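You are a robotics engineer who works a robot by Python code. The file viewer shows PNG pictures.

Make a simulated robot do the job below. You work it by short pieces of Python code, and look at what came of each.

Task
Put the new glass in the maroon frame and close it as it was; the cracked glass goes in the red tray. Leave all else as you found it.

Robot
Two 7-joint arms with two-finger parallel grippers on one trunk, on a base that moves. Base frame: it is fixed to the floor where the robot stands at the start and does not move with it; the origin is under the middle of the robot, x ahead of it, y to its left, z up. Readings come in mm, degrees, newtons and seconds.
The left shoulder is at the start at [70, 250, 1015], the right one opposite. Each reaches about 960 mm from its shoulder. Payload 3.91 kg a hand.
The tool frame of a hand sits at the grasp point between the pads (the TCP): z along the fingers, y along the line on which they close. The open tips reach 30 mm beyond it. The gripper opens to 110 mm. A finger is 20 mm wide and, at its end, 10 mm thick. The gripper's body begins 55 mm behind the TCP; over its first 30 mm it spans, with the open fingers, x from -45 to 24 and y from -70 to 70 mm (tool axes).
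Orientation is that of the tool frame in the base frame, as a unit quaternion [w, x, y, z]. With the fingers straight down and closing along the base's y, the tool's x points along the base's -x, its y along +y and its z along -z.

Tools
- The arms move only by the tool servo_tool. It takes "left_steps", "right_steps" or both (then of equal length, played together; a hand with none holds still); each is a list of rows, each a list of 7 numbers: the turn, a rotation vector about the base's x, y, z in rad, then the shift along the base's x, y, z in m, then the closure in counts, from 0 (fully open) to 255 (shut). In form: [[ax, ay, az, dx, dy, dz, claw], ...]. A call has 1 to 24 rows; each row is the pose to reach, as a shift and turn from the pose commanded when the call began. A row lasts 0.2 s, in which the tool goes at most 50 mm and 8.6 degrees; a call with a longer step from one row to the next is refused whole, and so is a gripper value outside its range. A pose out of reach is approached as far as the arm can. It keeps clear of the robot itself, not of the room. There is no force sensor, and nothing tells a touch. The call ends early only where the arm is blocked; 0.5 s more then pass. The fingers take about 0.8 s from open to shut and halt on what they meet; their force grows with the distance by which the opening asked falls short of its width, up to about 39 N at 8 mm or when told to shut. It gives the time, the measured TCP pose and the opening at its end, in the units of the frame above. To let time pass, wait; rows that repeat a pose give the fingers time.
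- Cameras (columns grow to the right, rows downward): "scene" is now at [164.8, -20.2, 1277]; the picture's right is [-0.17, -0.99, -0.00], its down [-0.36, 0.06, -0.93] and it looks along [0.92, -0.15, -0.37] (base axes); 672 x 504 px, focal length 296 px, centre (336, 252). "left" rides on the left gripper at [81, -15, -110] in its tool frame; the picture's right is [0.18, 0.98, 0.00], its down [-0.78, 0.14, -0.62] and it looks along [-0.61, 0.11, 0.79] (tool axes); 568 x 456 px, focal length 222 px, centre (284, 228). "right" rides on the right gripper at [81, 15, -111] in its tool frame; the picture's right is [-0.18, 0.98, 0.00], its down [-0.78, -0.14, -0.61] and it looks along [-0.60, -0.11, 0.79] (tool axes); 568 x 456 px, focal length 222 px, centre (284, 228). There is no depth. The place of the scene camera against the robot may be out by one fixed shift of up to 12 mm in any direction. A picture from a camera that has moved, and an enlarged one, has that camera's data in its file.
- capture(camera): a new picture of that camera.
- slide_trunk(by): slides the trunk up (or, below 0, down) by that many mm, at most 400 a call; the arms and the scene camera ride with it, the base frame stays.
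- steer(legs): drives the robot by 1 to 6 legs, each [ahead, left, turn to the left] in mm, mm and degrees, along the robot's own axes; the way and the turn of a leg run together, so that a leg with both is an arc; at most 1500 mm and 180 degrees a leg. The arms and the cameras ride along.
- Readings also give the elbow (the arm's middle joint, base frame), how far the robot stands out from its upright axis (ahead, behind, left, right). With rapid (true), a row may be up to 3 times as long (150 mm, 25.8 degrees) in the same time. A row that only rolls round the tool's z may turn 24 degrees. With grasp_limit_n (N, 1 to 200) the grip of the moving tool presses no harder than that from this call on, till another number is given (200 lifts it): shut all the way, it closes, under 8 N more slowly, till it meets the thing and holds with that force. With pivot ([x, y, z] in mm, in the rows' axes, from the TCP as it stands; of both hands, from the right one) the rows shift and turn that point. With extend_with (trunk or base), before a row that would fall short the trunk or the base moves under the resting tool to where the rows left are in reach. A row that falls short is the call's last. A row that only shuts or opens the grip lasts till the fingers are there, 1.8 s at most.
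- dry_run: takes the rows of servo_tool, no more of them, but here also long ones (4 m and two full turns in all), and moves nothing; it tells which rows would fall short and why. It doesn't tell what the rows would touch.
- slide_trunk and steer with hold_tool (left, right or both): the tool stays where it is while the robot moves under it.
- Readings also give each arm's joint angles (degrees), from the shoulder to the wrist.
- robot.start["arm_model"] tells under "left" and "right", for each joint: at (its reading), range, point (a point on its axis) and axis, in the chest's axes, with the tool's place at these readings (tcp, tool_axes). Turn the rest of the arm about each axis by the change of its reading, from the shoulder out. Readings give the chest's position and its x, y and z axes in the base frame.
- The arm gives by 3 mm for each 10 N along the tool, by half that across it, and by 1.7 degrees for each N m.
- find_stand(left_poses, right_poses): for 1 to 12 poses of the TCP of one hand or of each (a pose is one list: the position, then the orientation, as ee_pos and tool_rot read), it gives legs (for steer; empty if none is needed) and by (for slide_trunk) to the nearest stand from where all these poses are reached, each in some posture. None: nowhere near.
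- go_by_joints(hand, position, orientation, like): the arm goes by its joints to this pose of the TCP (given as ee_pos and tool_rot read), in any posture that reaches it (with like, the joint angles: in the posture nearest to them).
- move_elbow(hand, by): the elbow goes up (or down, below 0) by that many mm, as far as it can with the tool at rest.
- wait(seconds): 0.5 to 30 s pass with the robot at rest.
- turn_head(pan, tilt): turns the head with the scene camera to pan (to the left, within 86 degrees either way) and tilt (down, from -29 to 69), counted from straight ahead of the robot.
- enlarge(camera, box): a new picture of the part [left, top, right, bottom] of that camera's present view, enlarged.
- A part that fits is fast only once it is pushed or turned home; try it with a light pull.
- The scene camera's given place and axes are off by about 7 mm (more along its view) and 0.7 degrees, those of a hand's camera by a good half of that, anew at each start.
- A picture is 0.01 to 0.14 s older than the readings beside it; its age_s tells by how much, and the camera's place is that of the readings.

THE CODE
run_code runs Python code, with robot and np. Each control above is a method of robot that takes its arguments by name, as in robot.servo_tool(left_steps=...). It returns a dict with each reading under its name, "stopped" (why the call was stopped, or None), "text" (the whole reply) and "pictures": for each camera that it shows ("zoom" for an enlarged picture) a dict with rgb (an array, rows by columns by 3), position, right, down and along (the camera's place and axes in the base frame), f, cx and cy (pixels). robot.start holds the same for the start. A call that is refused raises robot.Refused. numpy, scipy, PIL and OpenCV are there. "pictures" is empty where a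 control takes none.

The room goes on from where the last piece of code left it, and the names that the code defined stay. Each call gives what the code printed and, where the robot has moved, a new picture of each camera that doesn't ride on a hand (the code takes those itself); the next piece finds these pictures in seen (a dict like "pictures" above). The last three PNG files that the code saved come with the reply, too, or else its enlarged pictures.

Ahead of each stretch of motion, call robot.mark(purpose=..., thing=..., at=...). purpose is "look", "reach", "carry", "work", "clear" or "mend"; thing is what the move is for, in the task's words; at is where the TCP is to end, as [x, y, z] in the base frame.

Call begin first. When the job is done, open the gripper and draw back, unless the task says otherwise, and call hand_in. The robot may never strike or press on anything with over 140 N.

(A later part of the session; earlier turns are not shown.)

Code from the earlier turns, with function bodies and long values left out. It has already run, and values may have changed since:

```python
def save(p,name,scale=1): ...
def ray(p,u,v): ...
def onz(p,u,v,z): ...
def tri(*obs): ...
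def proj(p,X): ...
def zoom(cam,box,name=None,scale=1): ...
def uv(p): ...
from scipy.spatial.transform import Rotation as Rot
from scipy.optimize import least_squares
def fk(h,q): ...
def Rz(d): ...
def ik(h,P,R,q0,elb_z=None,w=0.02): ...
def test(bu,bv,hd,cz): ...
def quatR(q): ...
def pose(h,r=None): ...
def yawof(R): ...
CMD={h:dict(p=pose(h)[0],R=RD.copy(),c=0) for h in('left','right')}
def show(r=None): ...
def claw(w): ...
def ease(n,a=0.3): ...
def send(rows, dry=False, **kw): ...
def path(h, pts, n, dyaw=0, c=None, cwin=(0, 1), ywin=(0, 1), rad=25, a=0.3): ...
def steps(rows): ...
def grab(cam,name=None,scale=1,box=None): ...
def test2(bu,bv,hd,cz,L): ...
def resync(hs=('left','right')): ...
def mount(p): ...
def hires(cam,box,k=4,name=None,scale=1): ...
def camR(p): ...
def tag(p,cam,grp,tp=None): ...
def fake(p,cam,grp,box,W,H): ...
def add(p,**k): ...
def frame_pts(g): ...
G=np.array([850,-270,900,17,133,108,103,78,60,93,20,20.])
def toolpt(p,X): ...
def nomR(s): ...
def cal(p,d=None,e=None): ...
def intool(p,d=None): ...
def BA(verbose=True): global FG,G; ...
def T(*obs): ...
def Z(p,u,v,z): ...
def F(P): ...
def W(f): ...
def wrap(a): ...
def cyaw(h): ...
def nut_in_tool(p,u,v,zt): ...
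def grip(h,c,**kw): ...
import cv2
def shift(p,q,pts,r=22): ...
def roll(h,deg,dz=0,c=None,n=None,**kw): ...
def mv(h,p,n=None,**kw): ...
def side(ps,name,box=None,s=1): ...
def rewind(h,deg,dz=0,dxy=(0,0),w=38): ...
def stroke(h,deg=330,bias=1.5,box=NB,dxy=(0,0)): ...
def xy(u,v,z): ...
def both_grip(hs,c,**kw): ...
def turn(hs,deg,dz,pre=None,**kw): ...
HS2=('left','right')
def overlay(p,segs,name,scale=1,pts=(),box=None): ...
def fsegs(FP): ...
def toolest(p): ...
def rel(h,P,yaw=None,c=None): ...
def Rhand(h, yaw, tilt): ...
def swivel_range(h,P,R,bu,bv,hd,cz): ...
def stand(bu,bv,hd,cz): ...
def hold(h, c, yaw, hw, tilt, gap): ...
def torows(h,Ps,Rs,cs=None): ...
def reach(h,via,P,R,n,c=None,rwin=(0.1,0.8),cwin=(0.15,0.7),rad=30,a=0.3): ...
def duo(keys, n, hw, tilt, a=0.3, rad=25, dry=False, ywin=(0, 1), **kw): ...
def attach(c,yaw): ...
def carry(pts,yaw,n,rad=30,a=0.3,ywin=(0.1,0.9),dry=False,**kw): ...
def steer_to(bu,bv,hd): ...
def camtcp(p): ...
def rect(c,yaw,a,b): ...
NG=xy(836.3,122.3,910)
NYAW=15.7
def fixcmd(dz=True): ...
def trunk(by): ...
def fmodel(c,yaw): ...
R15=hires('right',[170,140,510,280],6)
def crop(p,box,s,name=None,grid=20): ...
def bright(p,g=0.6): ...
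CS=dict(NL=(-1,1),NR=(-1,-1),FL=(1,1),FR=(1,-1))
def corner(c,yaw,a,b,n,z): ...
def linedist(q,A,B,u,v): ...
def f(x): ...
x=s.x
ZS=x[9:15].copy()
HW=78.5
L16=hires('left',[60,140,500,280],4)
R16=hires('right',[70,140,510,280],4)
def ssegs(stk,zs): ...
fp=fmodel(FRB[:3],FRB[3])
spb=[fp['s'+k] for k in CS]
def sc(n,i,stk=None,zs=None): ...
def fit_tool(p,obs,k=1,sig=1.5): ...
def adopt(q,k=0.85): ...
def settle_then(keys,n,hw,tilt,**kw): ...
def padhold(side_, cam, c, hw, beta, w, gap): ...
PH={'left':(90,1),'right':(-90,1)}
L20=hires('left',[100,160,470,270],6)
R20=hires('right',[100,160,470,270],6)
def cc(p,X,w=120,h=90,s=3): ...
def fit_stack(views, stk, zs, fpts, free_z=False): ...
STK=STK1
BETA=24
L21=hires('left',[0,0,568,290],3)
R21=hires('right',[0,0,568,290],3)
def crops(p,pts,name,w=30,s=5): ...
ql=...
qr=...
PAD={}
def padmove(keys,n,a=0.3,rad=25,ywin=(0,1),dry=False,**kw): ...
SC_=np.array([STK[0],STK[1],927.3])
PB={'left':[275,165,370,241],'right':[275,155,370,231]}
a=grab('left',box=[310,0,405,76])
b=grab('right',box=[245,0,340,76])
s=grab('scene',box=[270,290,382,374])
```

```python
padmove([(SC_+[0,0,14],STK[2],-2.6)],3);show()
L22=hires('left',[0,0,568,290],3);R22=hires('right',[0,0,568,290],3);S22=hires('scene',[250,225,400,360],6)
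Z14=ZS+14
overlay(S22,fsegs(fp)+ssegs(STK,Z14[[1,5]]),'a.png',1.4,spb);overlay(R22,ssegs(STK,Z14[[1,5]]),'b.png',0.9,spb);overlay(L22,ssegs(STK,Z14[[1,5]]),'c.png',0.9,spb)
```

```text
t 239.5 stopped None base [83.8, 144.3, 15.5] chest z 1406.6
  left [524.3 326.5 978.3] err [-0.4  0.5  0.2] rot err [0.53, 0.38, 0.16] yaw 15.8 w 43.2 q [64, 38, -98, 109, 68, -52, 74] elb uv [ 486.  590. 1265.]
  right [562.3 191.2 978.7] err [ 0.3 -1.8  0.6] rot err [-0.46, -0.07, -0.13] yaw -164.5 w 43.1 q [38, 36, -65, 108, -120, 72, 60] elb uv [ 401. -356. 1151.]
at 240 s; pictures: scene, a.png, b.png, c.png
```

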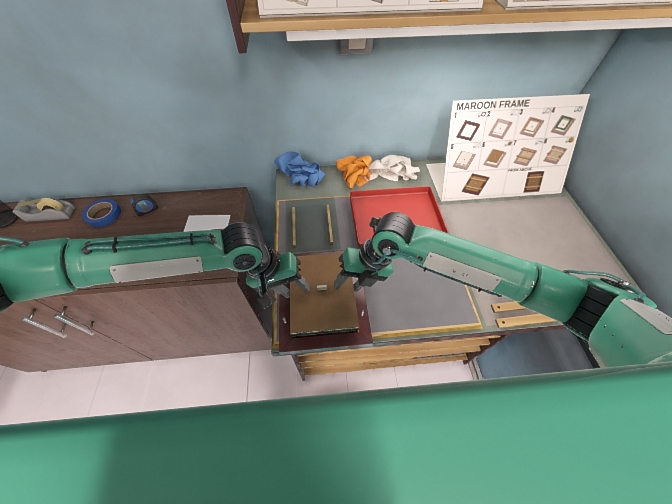

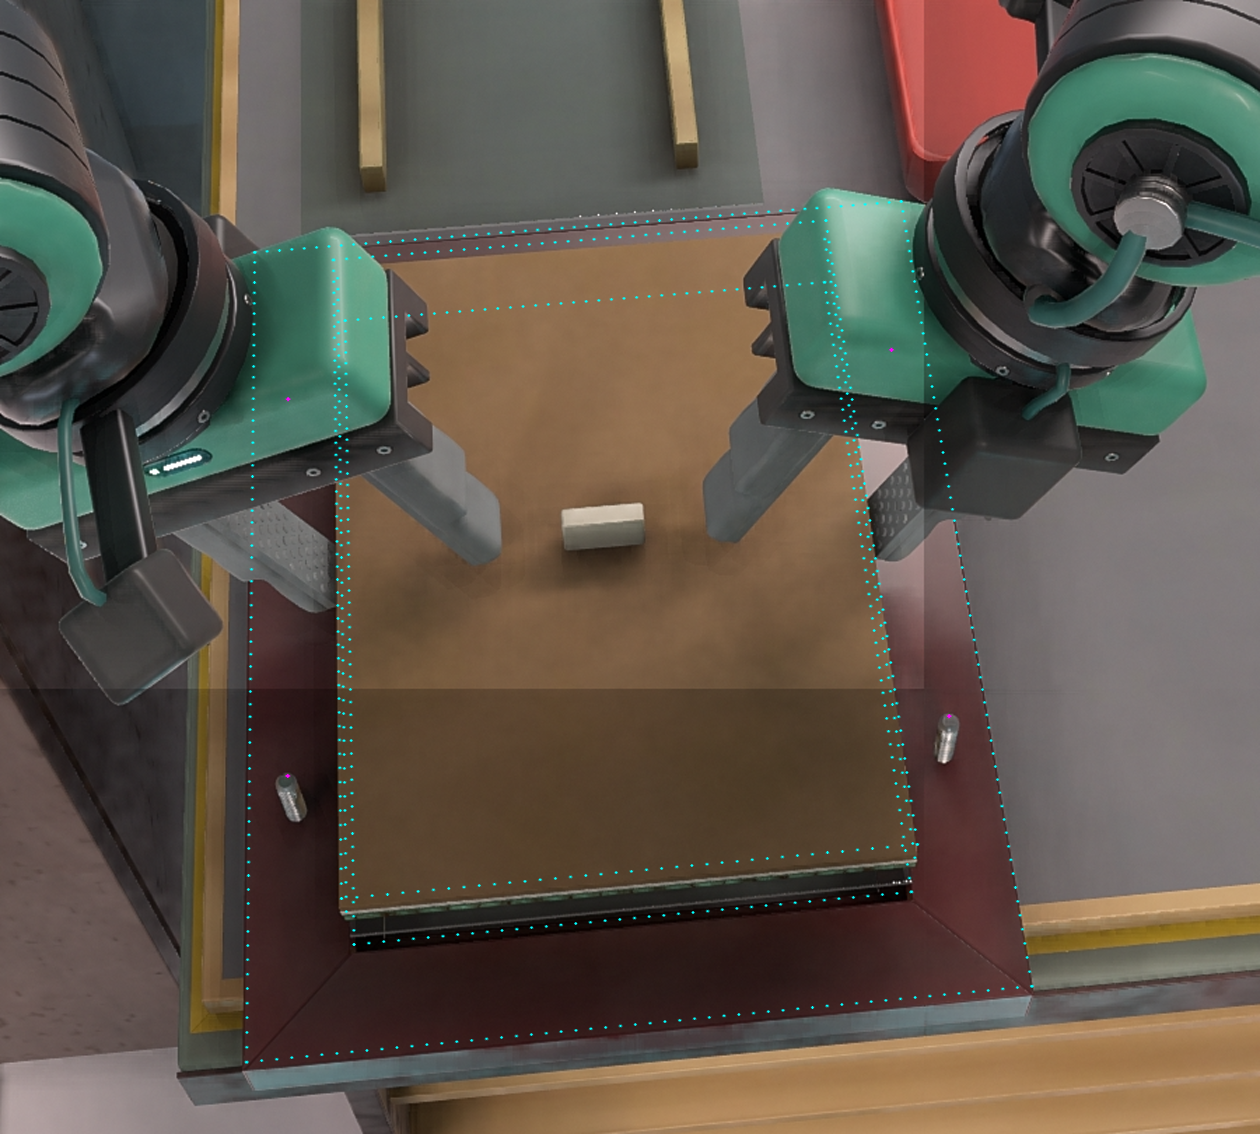

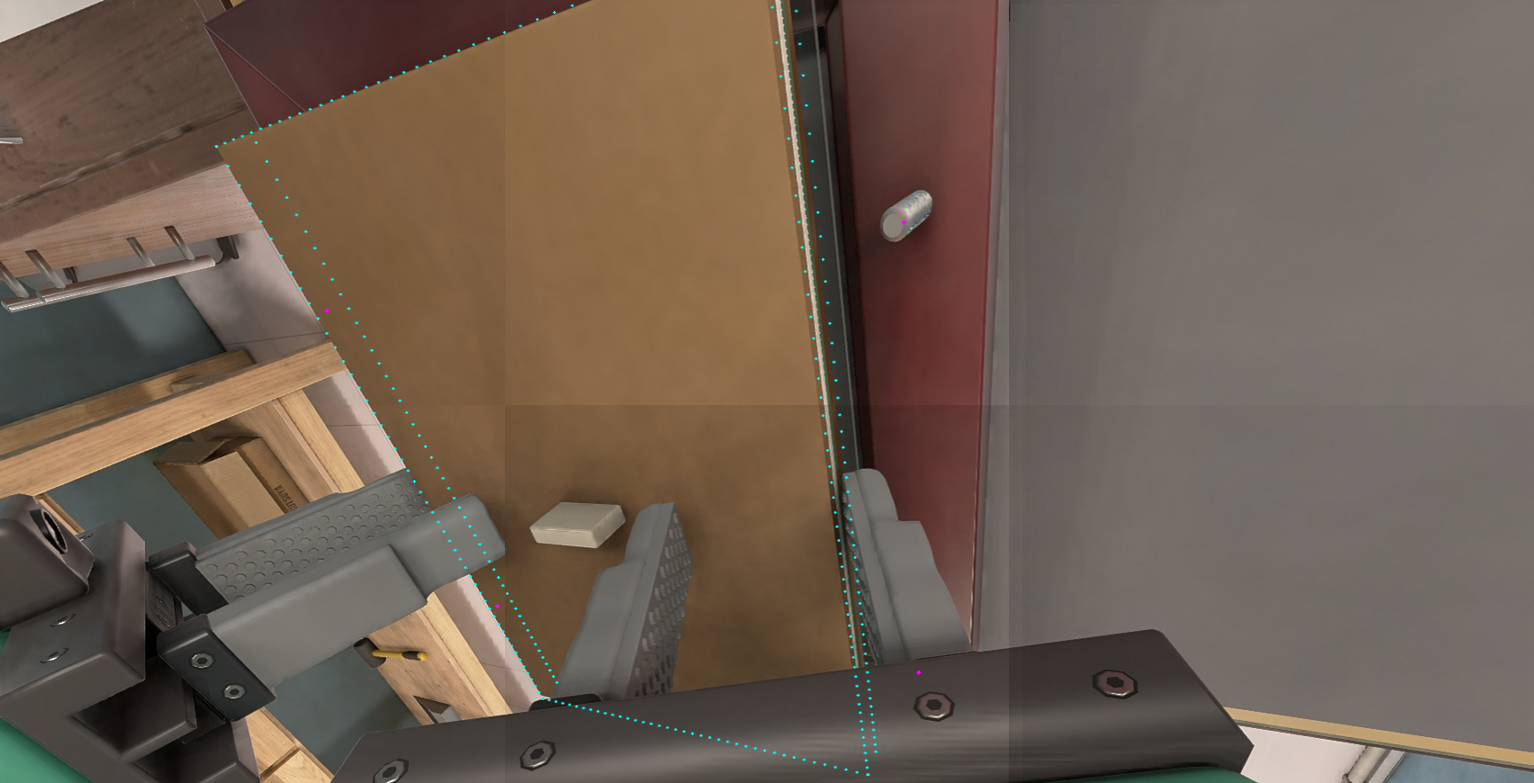

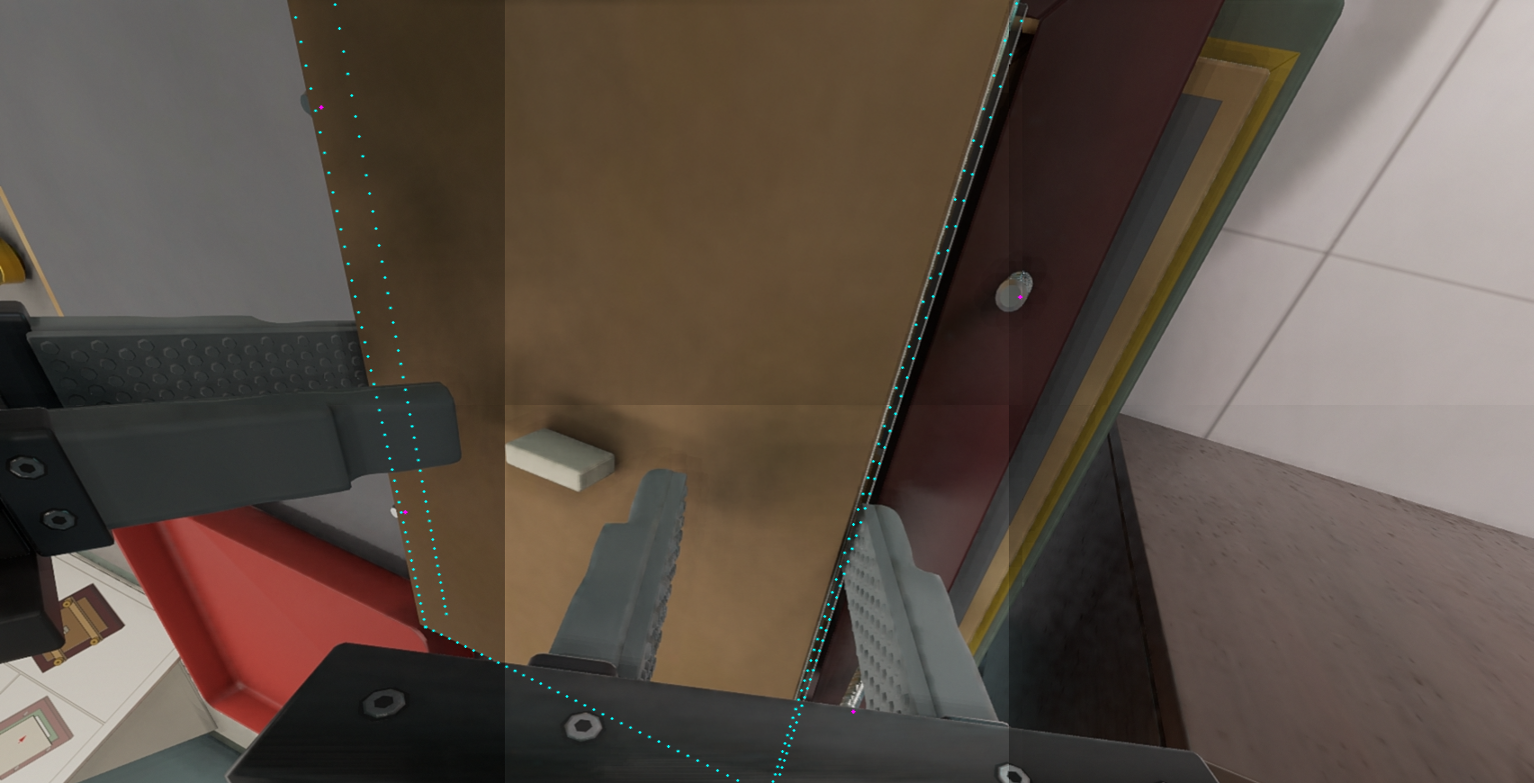

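```python
R15['E']=x[21:27] if False else None
del R15['E']
ga=[corner(NG,NYAW,103.7,78.5,n,910) for n in('NL','NR','FR','FL')]
def crops2(lst,name,w=36,s=4):
    out=[]
    for p,X in lst:
        c=proj(cal(p),X).round().astype(int);H_,W_=p['rgb'].shape[:2];x0=int(np.clip(c[0]-w,0,W_-2*w));y0=int(np.clip(c[1]-w,0,H_-2*w))
        q=dict(p);sub=np.asarray(p['rgb']).astype(float);a=sub[y0:y0+2*w,x0:x0+2*w];lo,hi=np.percentile(a,1),np.percentile(a,99.5);q['rgb']=np.clip((sub-lo)/(hi-lo+1)*255,0,255).astype(np.uint8)
        im=crop(q,[x0,y0,x0+2*w,y0+2*w],s,grid=10)['rgb'];u=(proj(cal(p),X)-[x0,y0])*s
        cv2.drawMarker(im,(int(u[0]),int(u[1])),(255,0,255),cv2.MARKER_CROSS,9,1);out.append({'rgb':im});print(proj(cal(p),X).round(1),end=' ')
    print();side(out,name)
S23=hires('scene',[265,185,385,360],6)
crops2([(L16,ga[0]),(R16,ga[1]),(R20,ga[1]),(L20,ga[0])],'a.png')
crops2([(S23,g) for g in ga],'b.png')
crops2([(S23,fp[n]) for n in('oNL','oNR','iNL','sNL','sNR')],'c.png',w=20,s=7)
```

```text
[1582.3  264.5] [272.9 343. ] [211.7 442.6] [2139.6  298.5] 
[129.  411.1] [458.9 384.6] [417.3  71.9] [126.9  92.2] 
[ 86.2 998.6] [647.1 944.4] [162.9 914.6] [115.5 794.2] [588.  751.5]
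at 240 s; pictures: a.png, b.png, c.png
```

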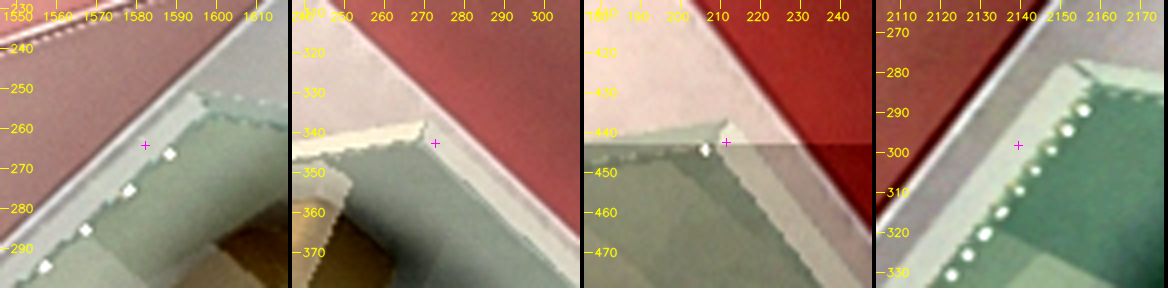

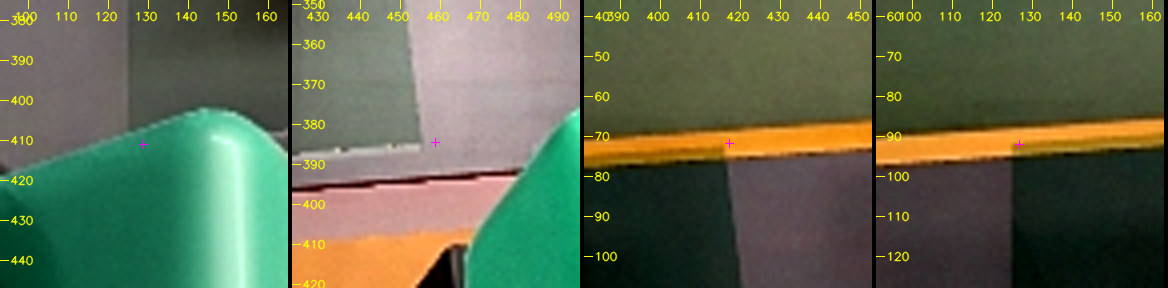

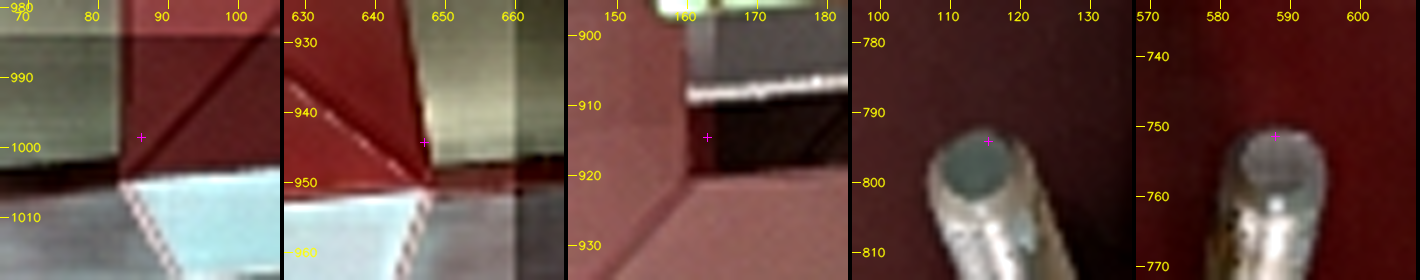

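```python
go_=[(L16,'NL',-2,1593,251),(L16,'NL',0,1597,255.5),(R16,'NR',-2,270.5,337.5),(R16,'NR',0,269,342),(R20,'NR',-2,211.5,437),(R20,'NR',0,209,442.5),(L20,'NL',-2,2154,277),(L20,'NL',0,2159,283),(S23,'NR',0,455,384.7)]
gl_=[('NL','FL',125,390),('NL','FL',125.3,110),('NR','FR',416.5,73),('NR','FR',420,108)]
def f(x):
    gc=lambda n,dz=0:corner(x[:2],x[2],103.7,78.5,n,x[3]+dz);qs=cal(S23,e=x[4:10]);r=[]
    for p,n,dz,u,v in go_: r+=list((proj(qs if p is S23 else cal(p),gc(n,dz))-[u,v])/(1 if p is S23 else 2.5))
    for a,b,u,v in gl_: r.append(linedist(qs,gc(a),gc(b),u,v)/0.7)
    for n,u,v in[('oNL',83,1005),('oNR',648,951.3),('iNL',160.5,920.5),('sNL',113.5,797.3),('sNR',588.3,755)]: r+=list((proj(qs,fp[n])-[u,v])/1)
    return np.r_[r,x[4:]/[1.5,1.5,1.5,.15,.15,.15]]
s=least_squares(f,np.r_[NG[:2],15.7,910,np.zeros(6)]);x=s.x;sd=np.sqrt(np.diag(np.linalg.inv(s.jac.T@s.jac)))
print(x.round(2).tolist(),sd[:4].round(2).tolist(),uv([x[0],x[1],x[3]]));print(s.fun.round(1))
NEW=x[:4].copy()
pts=[(np.array([SC_[0],SC_[1],962]),0,0),(np.array([NEW[0],NEW[1],962]),0,0),(np.array([NEW[0],NEW[1],NEW[3]+1.3+10]),NEW[2],-2.6)]
print(padmove(pts,18,rad=25,a=0.4,dry=True))
```

```text
[777.12, 340.53, 15.5, 908.07, 0.14, -0.15, 3.33, 0.08, -0.01, -0.07] [0.25, 0.27, 0.1, 0.27] [839.4 123.4 908.1]
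[ 0.3 -0.9  0.6 -0.   0.7 -0.6  0.   0.2  0.8 -0.5 -0.9  0.7 -0.9  0.2
  0.7  1.   0.2  0.2 -0.2 -0.1  0.9 -0.4  0.5 -0.8 -0.6 -1.1  0.3 -0.8
 -0.2  1.3 -0.1  1.2  0.1 -0.1  2.2  0.5 -0.  -0.4]
([(np.float64(27.5), np.float64(0.0)), (np.float64(27.4), np.float64(0.0))], 'every row is in reach')
at 240 s; pictures: scene
```

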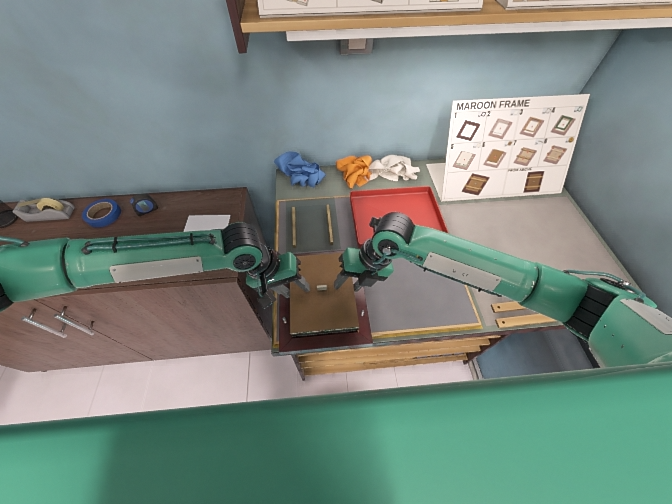

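```python
robot.mark(purpose='carry',thing='stack of spacer, mat, print and back onto the new glass',at=list(padhold(NEW[2]-90,1,[NEW[0],NEW[1],909.4],HW,BETA,42.4,-2.6)[0]))
padmove(pts,20,rad=25,a=0.4);show()
L24=hires('left',[0,0,568,290],3);R24=hires('right',[0,0,568,290],3);S24=hires('scene',[265,185,385,360],6)
NS=np.r_[NEW[:3],103.7,78.5];ZN=ZS-ZS[1]+NEW[3]
sg=rect([NEW[0],NEW[1],NEW[3]],NEW[2],103.7,78.5)+ssegs(NS,ZN[[5]]+10)
overlay(L24,sg,'a.png',0.9);overlay(R24,sg,'b.png',0.9);save(S24,'c.png',1.2)
```

```text
t 243.9 stopped None base [83.8, 144.3, 15.5] chest z 1407.5
  left [758.1 407.2 955.6] err [-0.6  0.1 -0.5] rot err [0.3, 0.23, 0.34] yaw 15.8 w 43.4 q [66, 19, -87, 54, 95, -59, 30] elb uv [ 543.  472. 1247.]
  right [796.7 273.3 955.8] err [ 1.1 -0.7 -0.3] rot err [-0.39, 0.19, -0.05] yaw -164.6 w 42.9 q [55, 13, -62, 52, -107, 71, 28] elb uv [ 519. -209. 1192.]
at 244 s; pictures: scene, a.png, b.png, c.png
```

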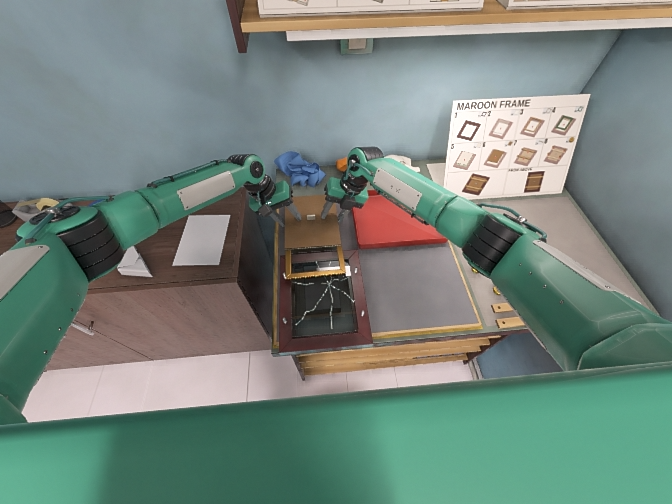

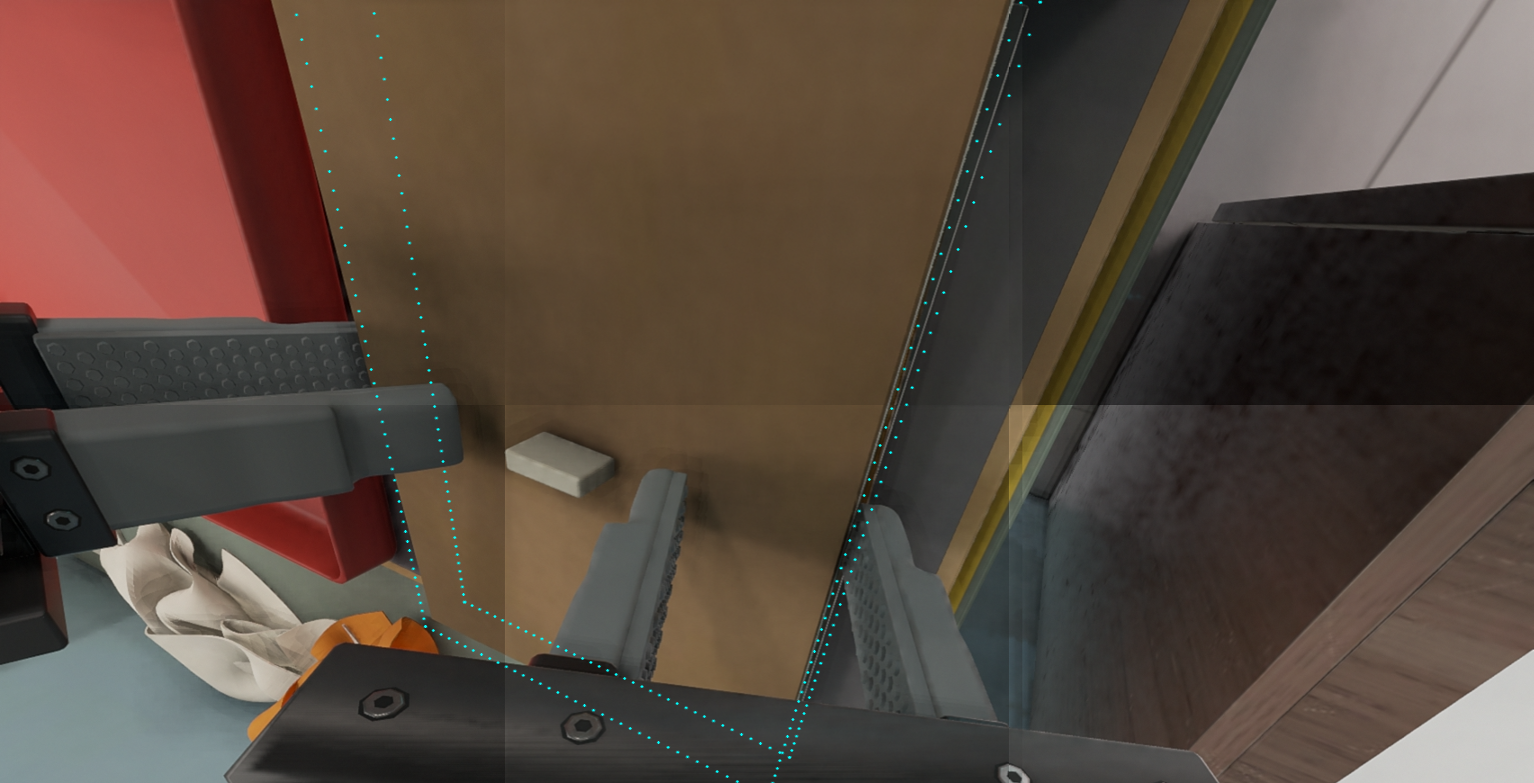

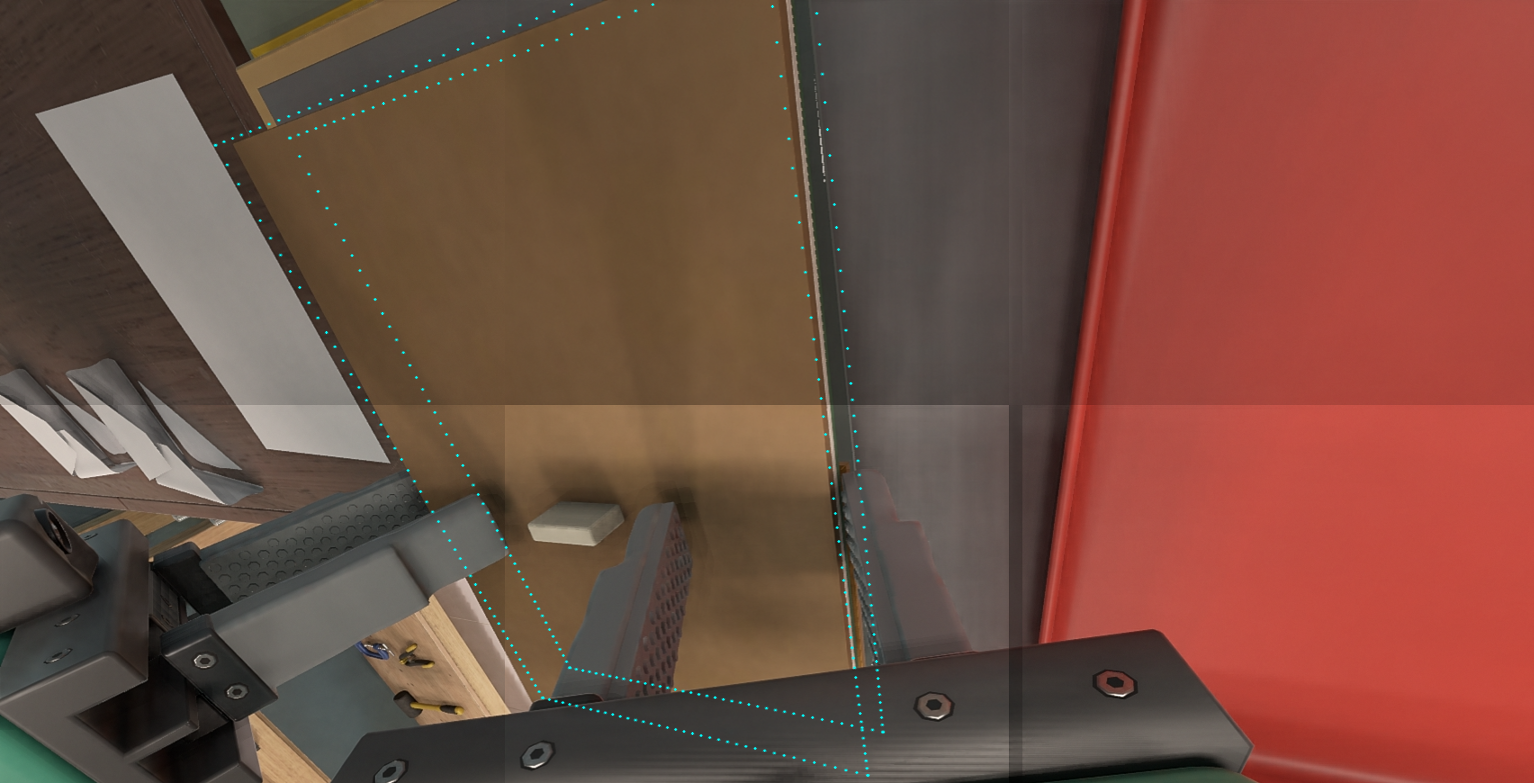

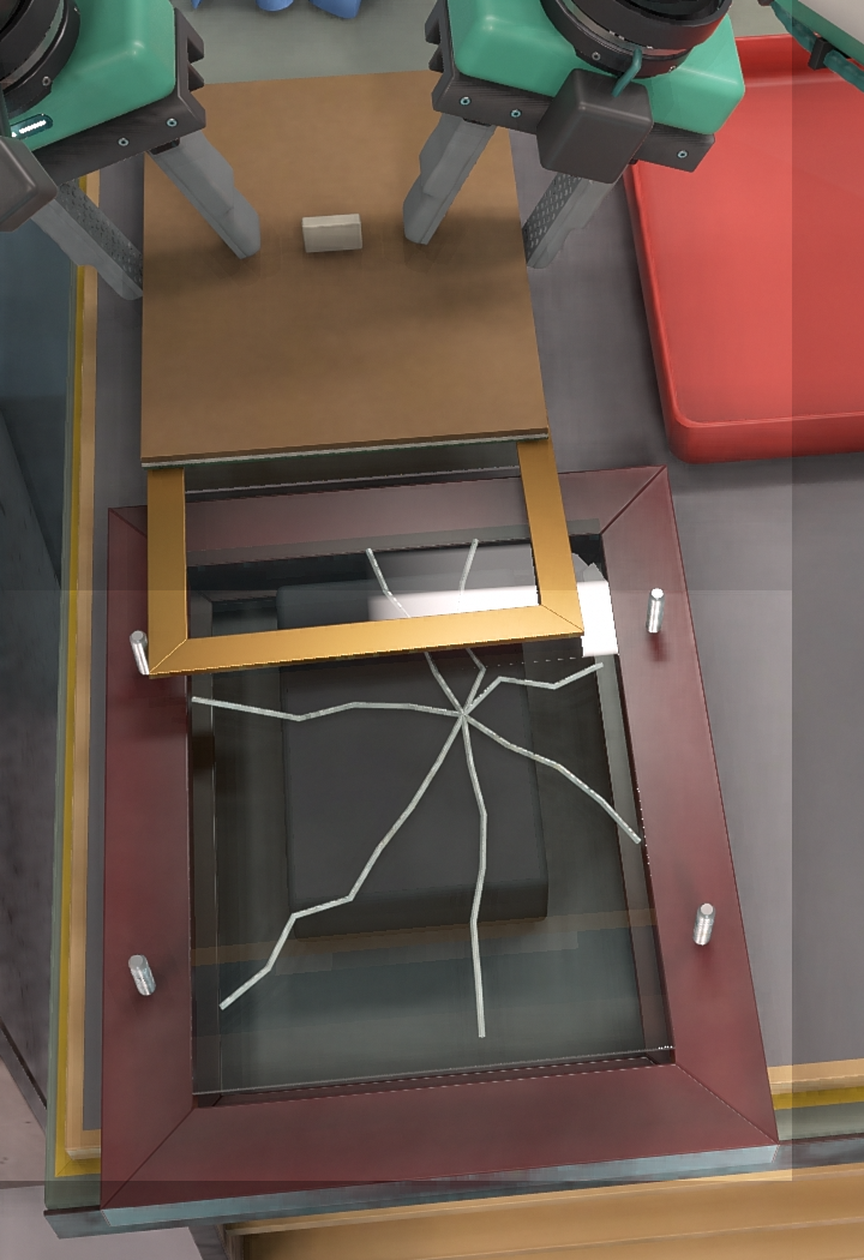

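```python
side([crop(bright(p),[880,470,1000,650],4) for p in(R21,R22,R24)],'a.png')
side([crop(bright(p,0.5),[900,510,1020,690],4) for p in(L21,L22,L24)],'b.png')
side([bright(grab(h,box=PB[h])) for h in HS2],'c.png',s=1.4)
```

```text
at 244 s; pictures: a.png, b.png, c.png
```

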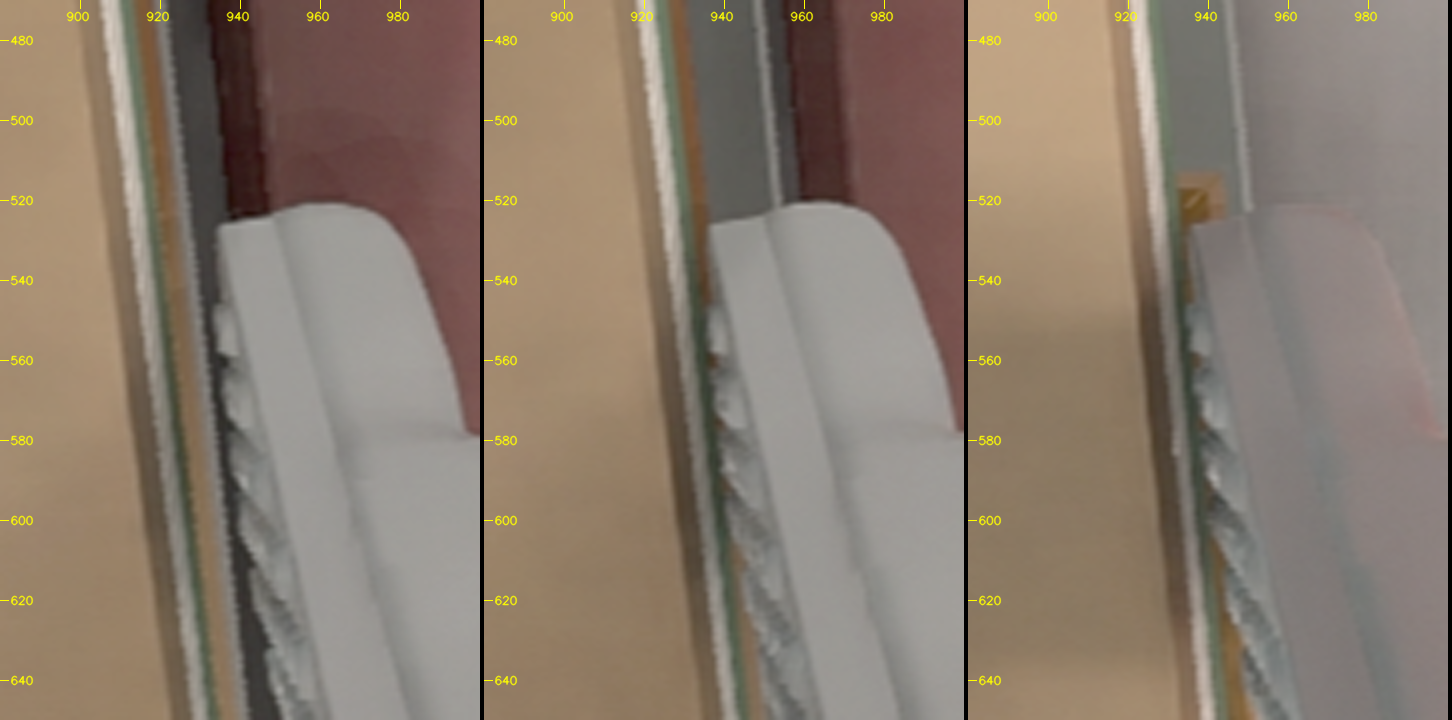

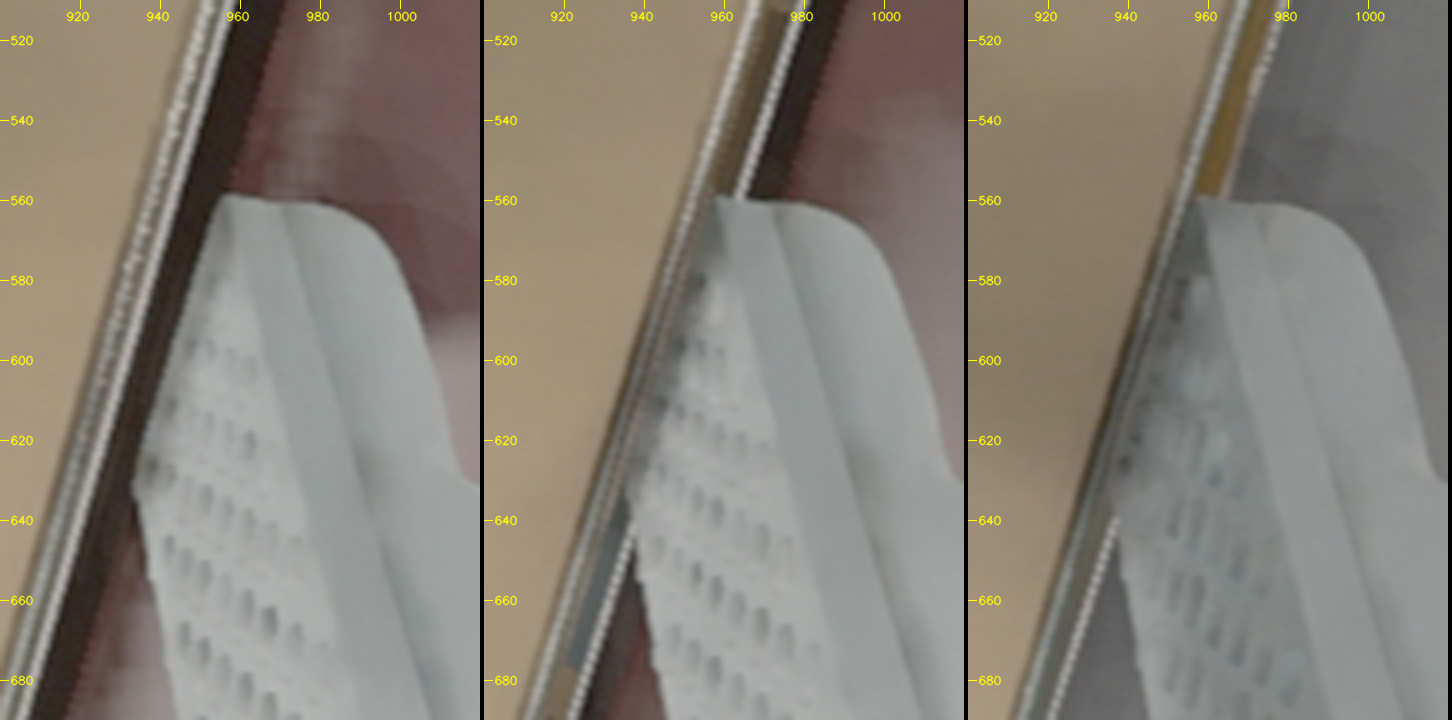

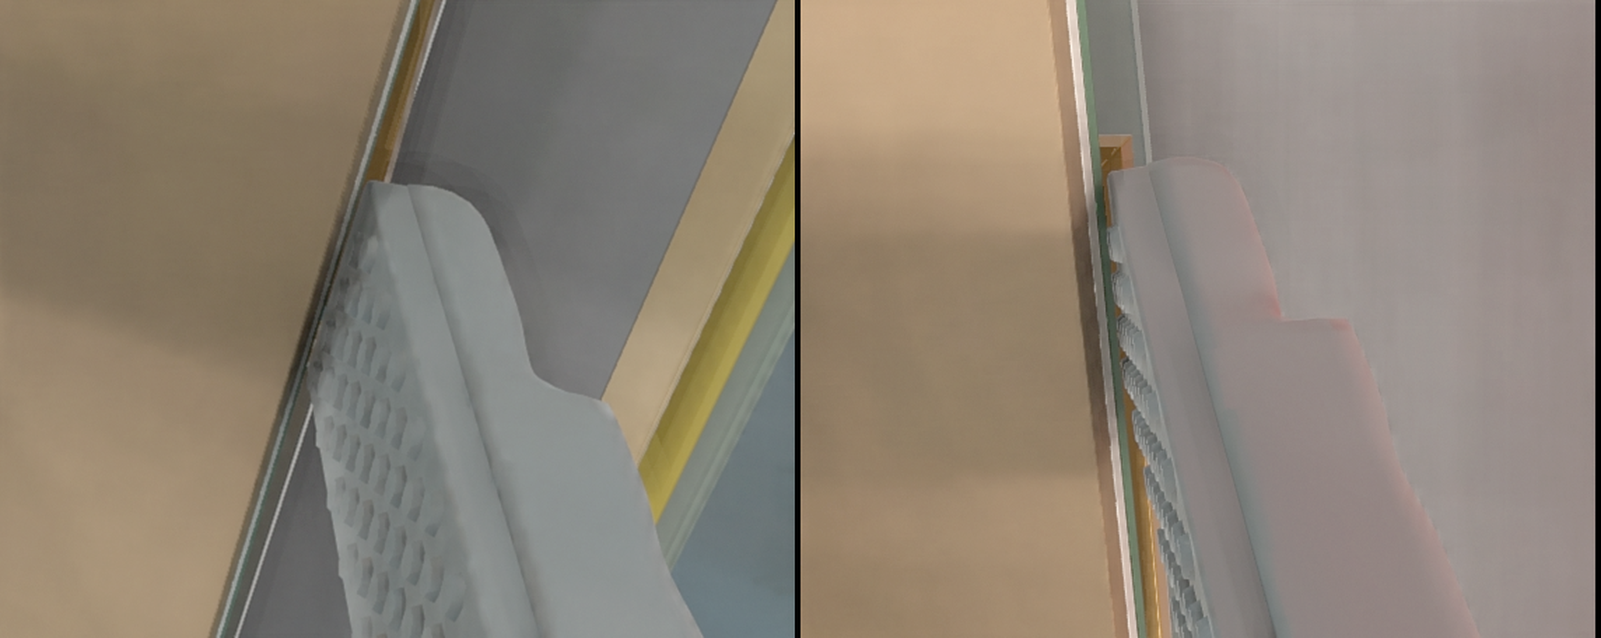

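```python
def B3(u,v,z): return xy(u,v,z)
def body(c,yaw,pitch,roll=0): return np.array(c,float),Rz(yaw)@Rot.from_euler('y',pitch,degrees=True).as_matrix()@Rot.from_euler('x',roll,degrees=True).as_matrix()
def bp(b,n,z): return b[0]+b[1]@[CS[n][0]*103.7,CS[n][1]*78.5,z]
spc=body(xy(745,119,920),15.5,6.9);stc=body([NEW[0],NEW[1],921.1],15.5,1.7)
crops2([(S24,fp[n]) for n in('oNL','oNR','oFL','oFR','sFR')],'a.png',w=20,s=7)
side([crop(bright(S24,.8),[100,520,170,580],7,grid=10),crop(bright(S24,.8),[440,490,510,550],7,grid=10),crop(bright(S24,.8),[100,360,170,420],7,grid=10)],'b.png')
side([crop(bright(S24,.8),[410,335,480,395],7,grid=10),crop(bright(L24,.6),[1090,0,1190,84],5,grid=10),crop(bright(R24,.7),[230,120,330,204],5,grid=10)],'c.png')
```

```text
[  86.3 1001.8] [648.1 947.5] [ 92.  421.6] [554.5 385.2] [547.5 491.7]
at 244 s; pictures: a.png, b.png, c.png
```

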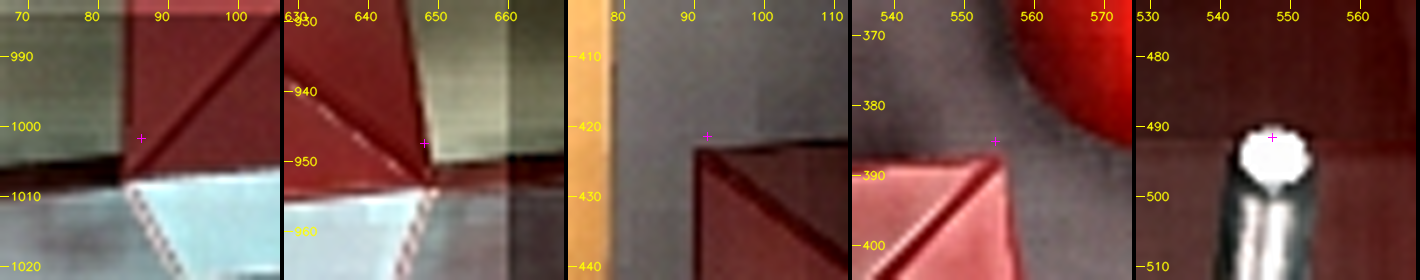

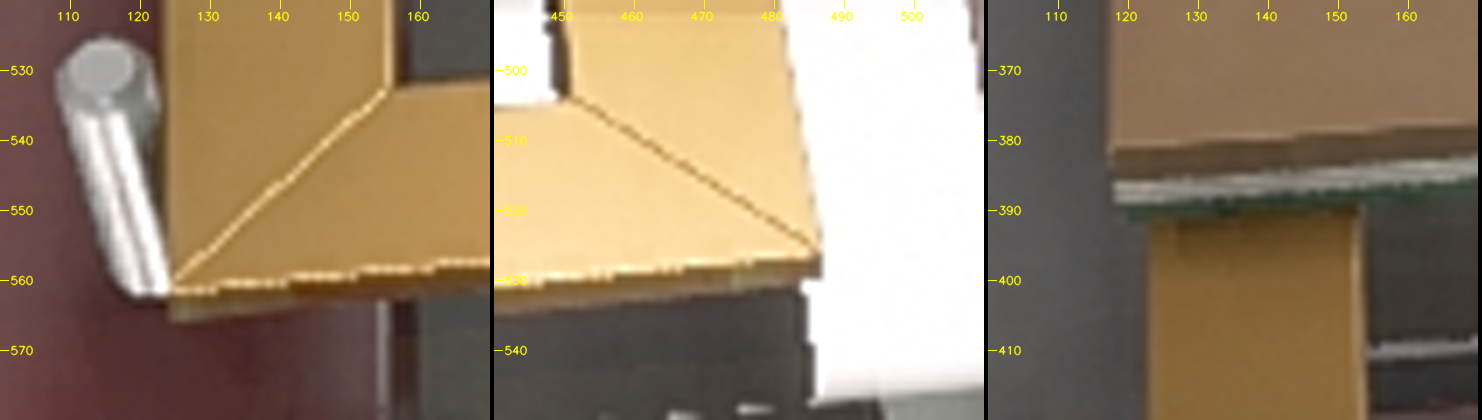

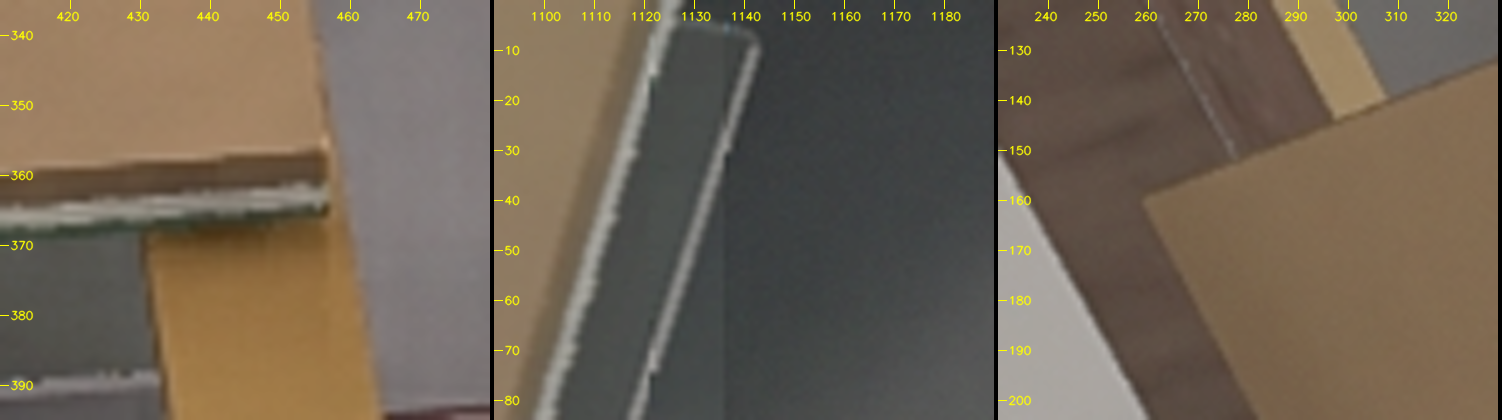

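```python
NGc=lambda n,dz=0:corner(NEW[:2],NEW[2],103.7,78.5,n,NEW[3]+dz)
def f(x):
    sp_=body(x[:3],x[3],x[4]);st_=body(x[5:8],x[8],x[9],x[10]);qs=cal(S24,e=x[11:17]);qr=cal(R24,e=x[17:23]);ql=cal(L24,e=x[23:29]);r=[]
    for n,u,v in[('oNL',83.5,1008),('oNR',649.5,954),('oFL',90,423),('oFR',555.3,387.3),('sFR',547.8,494.3),('sFL',115,529.3)]: r+=list(proj(qs,fp[n])-[u,v])
    r+=list(proj(qs,bp(sp_,'NL',3))-[123.7,561.8])+list(proj(qs,bp(sp_,'NR',3))-[486.8,526.3])
    r+=[linedist(qs,bp(sp_,'NL',3),bp(sp_,'FL',3),123,400),linedist(qs,bp(sp_,'NR',3),bp(sp_,'FR',3),463,385)]
    r+=list((proj(qr,bp(sp_,'FR',3))-[942,517])/2)
    r+=[(bp(sp_,'FR',0)[2]-NEW[3])/0.2,((sc('FR',1)+sc('FL',1))/2-sp_[0])@sp_[1][:,2]/0.3]
    r+=list(proj(qs,bp(st_,'NL',8))-[117.3,381.7])+list(proj(qs,bp(st_,'NR',8))-[457,356.5])+list((proj(qr,bp(st_,'FL',8))-[259,160])/1.5)
    r+=[linedist(qr,bp(st_,'NR',8),bp(st_,'FR',8),921,530)/1.5,linedist(ql,bp(st_,'NL',8),bp(st_,'FL',8),1111,20)/2,linedist(ql,bp(st_,'NR',8),bp(st_,'FR',8),271/.9,0)/2,linedist(ql,bp(st_,'NR',8),bp(st_,'FR',8),355/.9,320/.9)/2]
    r+=list((proj(ql,NGc('NL'))-[1141,7])/1.5)+[linedist(ql,NGc('NL'),NGc('FL'),1117.5,83)/1.5,linedist(qr,NGc('NR'),NGc('FR'),946,490)/1.5,linedist(qr,NGc('NR'),NGc('FR'),812/.9,30/.9)/2]
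    return np.r_[r,x[11:17]/[2.5,2.5,2.5,.15,.15,.15],x[17:23]/[1,1,1,.2,.2,.2],x[23:]/[1,1,1,.2,.2,.2]]
s=least_squares(f,np.r_[spc[0],15.5,6.9,stc[0],15.5,1.7,0,np.zeros(18)]);x=s.x;sd=np.sqrt(np.diag(np.linalg.inv(s.jac.T@s.jac)))
print('spacer',uv(x[:3]),x[3:5].round(2).tolist(),sd[:5].round(2).tolist());print('stack (underside of mat)',uv(x[5:8]),x[8:11].round(2).tolist(),sd[5:11].round(2).tolist());print(s.fun.round(1))
SPC=body(x[:3],x[3],x[4]);STC=body(x[5:8],x[8],x[9],x[10]);SPX=x[:5].copy()
print('PAD',uv(PAD['c']),PAD['yaw']);print('stud FL',uv(fp['sFL']),'spacer NL',uv(bp(SPC,'NL',3)),'stud in spacer axes',SPC[1].T@(fp['sFL']-SPC[0]))
for p,e in((R24,x[17:23]),(L24,x[23:29])): q=cal(p,e=e);print(q['P']-q['cp'])
```

```text
spacer [743.  121.8 920.3] [16.58, 6.79] [0.48, 0.28, 0.23, 0.14, 0.14]
stack (underside of mat) [838.4 123.2 920.2] [15.31, 2.67, -0.12] [0.67, 0.52, 0.72, 0.25, 0.38, 0.37]
[ 0.3 -0.2 -0.3 -0.5  0.4  0.4 -0.   0.   0.5  0.2 -0.8  0.4  0.1 -0.
 -0.1  0.1 -0.3  0.2 -0.1 -0.  -0.  -0.1  0.1 -0.2 -0.1 -0.1  0.1  0.1
  0.1 -0.   0.4 -0.4  0.5  0.  -0.1 -0.3 -0.1 -0.1 -0.3  1.7  0.1  0.1
 -0.4 -0.1 -1.  -0.6 -0.3  0.1  0.1 -1.2  1.3 -0.2  0.4  0.  -0.7]
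PAD [839.4 123.4 919.4] 15.496649792029208
stud FL [654.2 202.1 936.7] spacer NL [638.6 198.  935.6] stud in spacer axes [-88.3  82.2   6. ]
[ 0.3 -1.5 -0.7]
[-1.1  1.2 -0.6]
at 244 s; pictures: none, as the robot has not moved
```

```python
def padposes(c,yaw,pitch,gap):
    Rb=Rz(yaw)@Rot.from_euler('y',pitch,degrees=True).as_matrix();o={}
    for h in HS2:
        P,R=padhold(PAD['ph'][h][0],PAD['ph'][h][1],[0,0,0],PAD['hw'],PAD['beta'],PAD['w'],gap);o[h]=(np.array(c)+Rb@P,Rb@R)
    return o
def padrows(states,dry=False,**kw):
    PP=[padposes(*s) for s in states];rows={h:torows(h,[p[h][0] for p in PP],[p[h][1] for p in PP]) for h in HS2}
    if dry: return [steps(rows[h]) for h in HS2],send(rows,dry=True)
    r=send(rows,**kw);c,y,p,g=states[-1];PAD.update(c=np.array(c,float),yaw=y,pitch=p,gap=g);return r
def lerp(n,c1,yaw=None,pitch=None,gap=None,cw=(0,1),yw=(0,1),pw=(0,1),gw=(0,1),a=0.35,zw=None):
    s=ease(n,a);w=lambda W_:np.clip((s-W_[0])/(W_[1]-W_[0]),0,1);c0=PAD['c'];y0=PAD['yaw'];p0=PAD.get('pitch',0);g0=PAD['gap']
    yaw=y0 if yaw is None else yaw;pitch=p0 if pitch is None else pitch;gap=g0 if gap is None else gap;c1=np.array(c1,float)
    C=c0+(c1-c0)*w(cw)[:,None]
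    if zw: C[:,2]=c0[2]+(c1[2]-c0[2])*w(zw)
    return [(C[i],y0+(yaw-y0)*w(yw)[i],p0+(pitch-p0)*w(pw)[i],g0+(gap-g0)*w(gw)[i]) for i in range(n)]
c0=PAD['c'].copy();tgt=SPC[0]+SPC[1]@[1.0,-0.3,3+9-1]
st=[(c0+[0,0,0.3],PAD['yaw'],0.5,-3.8),(c0+[0,0,2],PAD['yaw'],2.6,-3.8)]
PAD_=dict(PAD);PAD.update(c=st[-1][0],pitch=2.6,gap=-3.8);st+=lerp(8,tgt,16.7,5.3,pw=(0,0.2));PAD.update(PAD_)
print(padrows(st,dry=True))
robot.mark(purpose='mend',thing='stack back onto the dropped spacer',at=list(padposes(*st[-1])['right'][0]))
padrows(st);show()
L25=hires('left',[0,0,568,290],3);R25=hires('right',[0,0,568,290],3);S25=hires('scene',[265,185,385,360],6)
save(bright(L25,.8),'a.png',0.9);save(R25,'b.png',0.9);save(S25,'c.png',1.2)
```

```text
([(np.float64(18.5), np.float64(2.1)), (np.float64(17.9), np.float64(2.1))], 'every row is in reach')
t 246.2 stopped None base [83.8, 144.3, 15.5] chest z 1406.3
  left [669.3 382.  966.8] err [-1.2  2.1 -0.9] rot err [0.72, 0.03, -0.07] yaw 16.7 w 43.2 q [66, 28, -92, 77, 92, -58, 46] elb uv [ 524.  531. 1259.]
  right [710.3 247.2 967.4] err [ 0.8 -2.7 -0.3] rot err [-0.83, -0.06, -0.23] yaw -163.6 w 43.3 q [50, 21, -63, 74, -107, 76, 41] elb uv [ 486. -269. 1172.]
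at 246 s; pictures: scene, a.png, b.png, c.png
```

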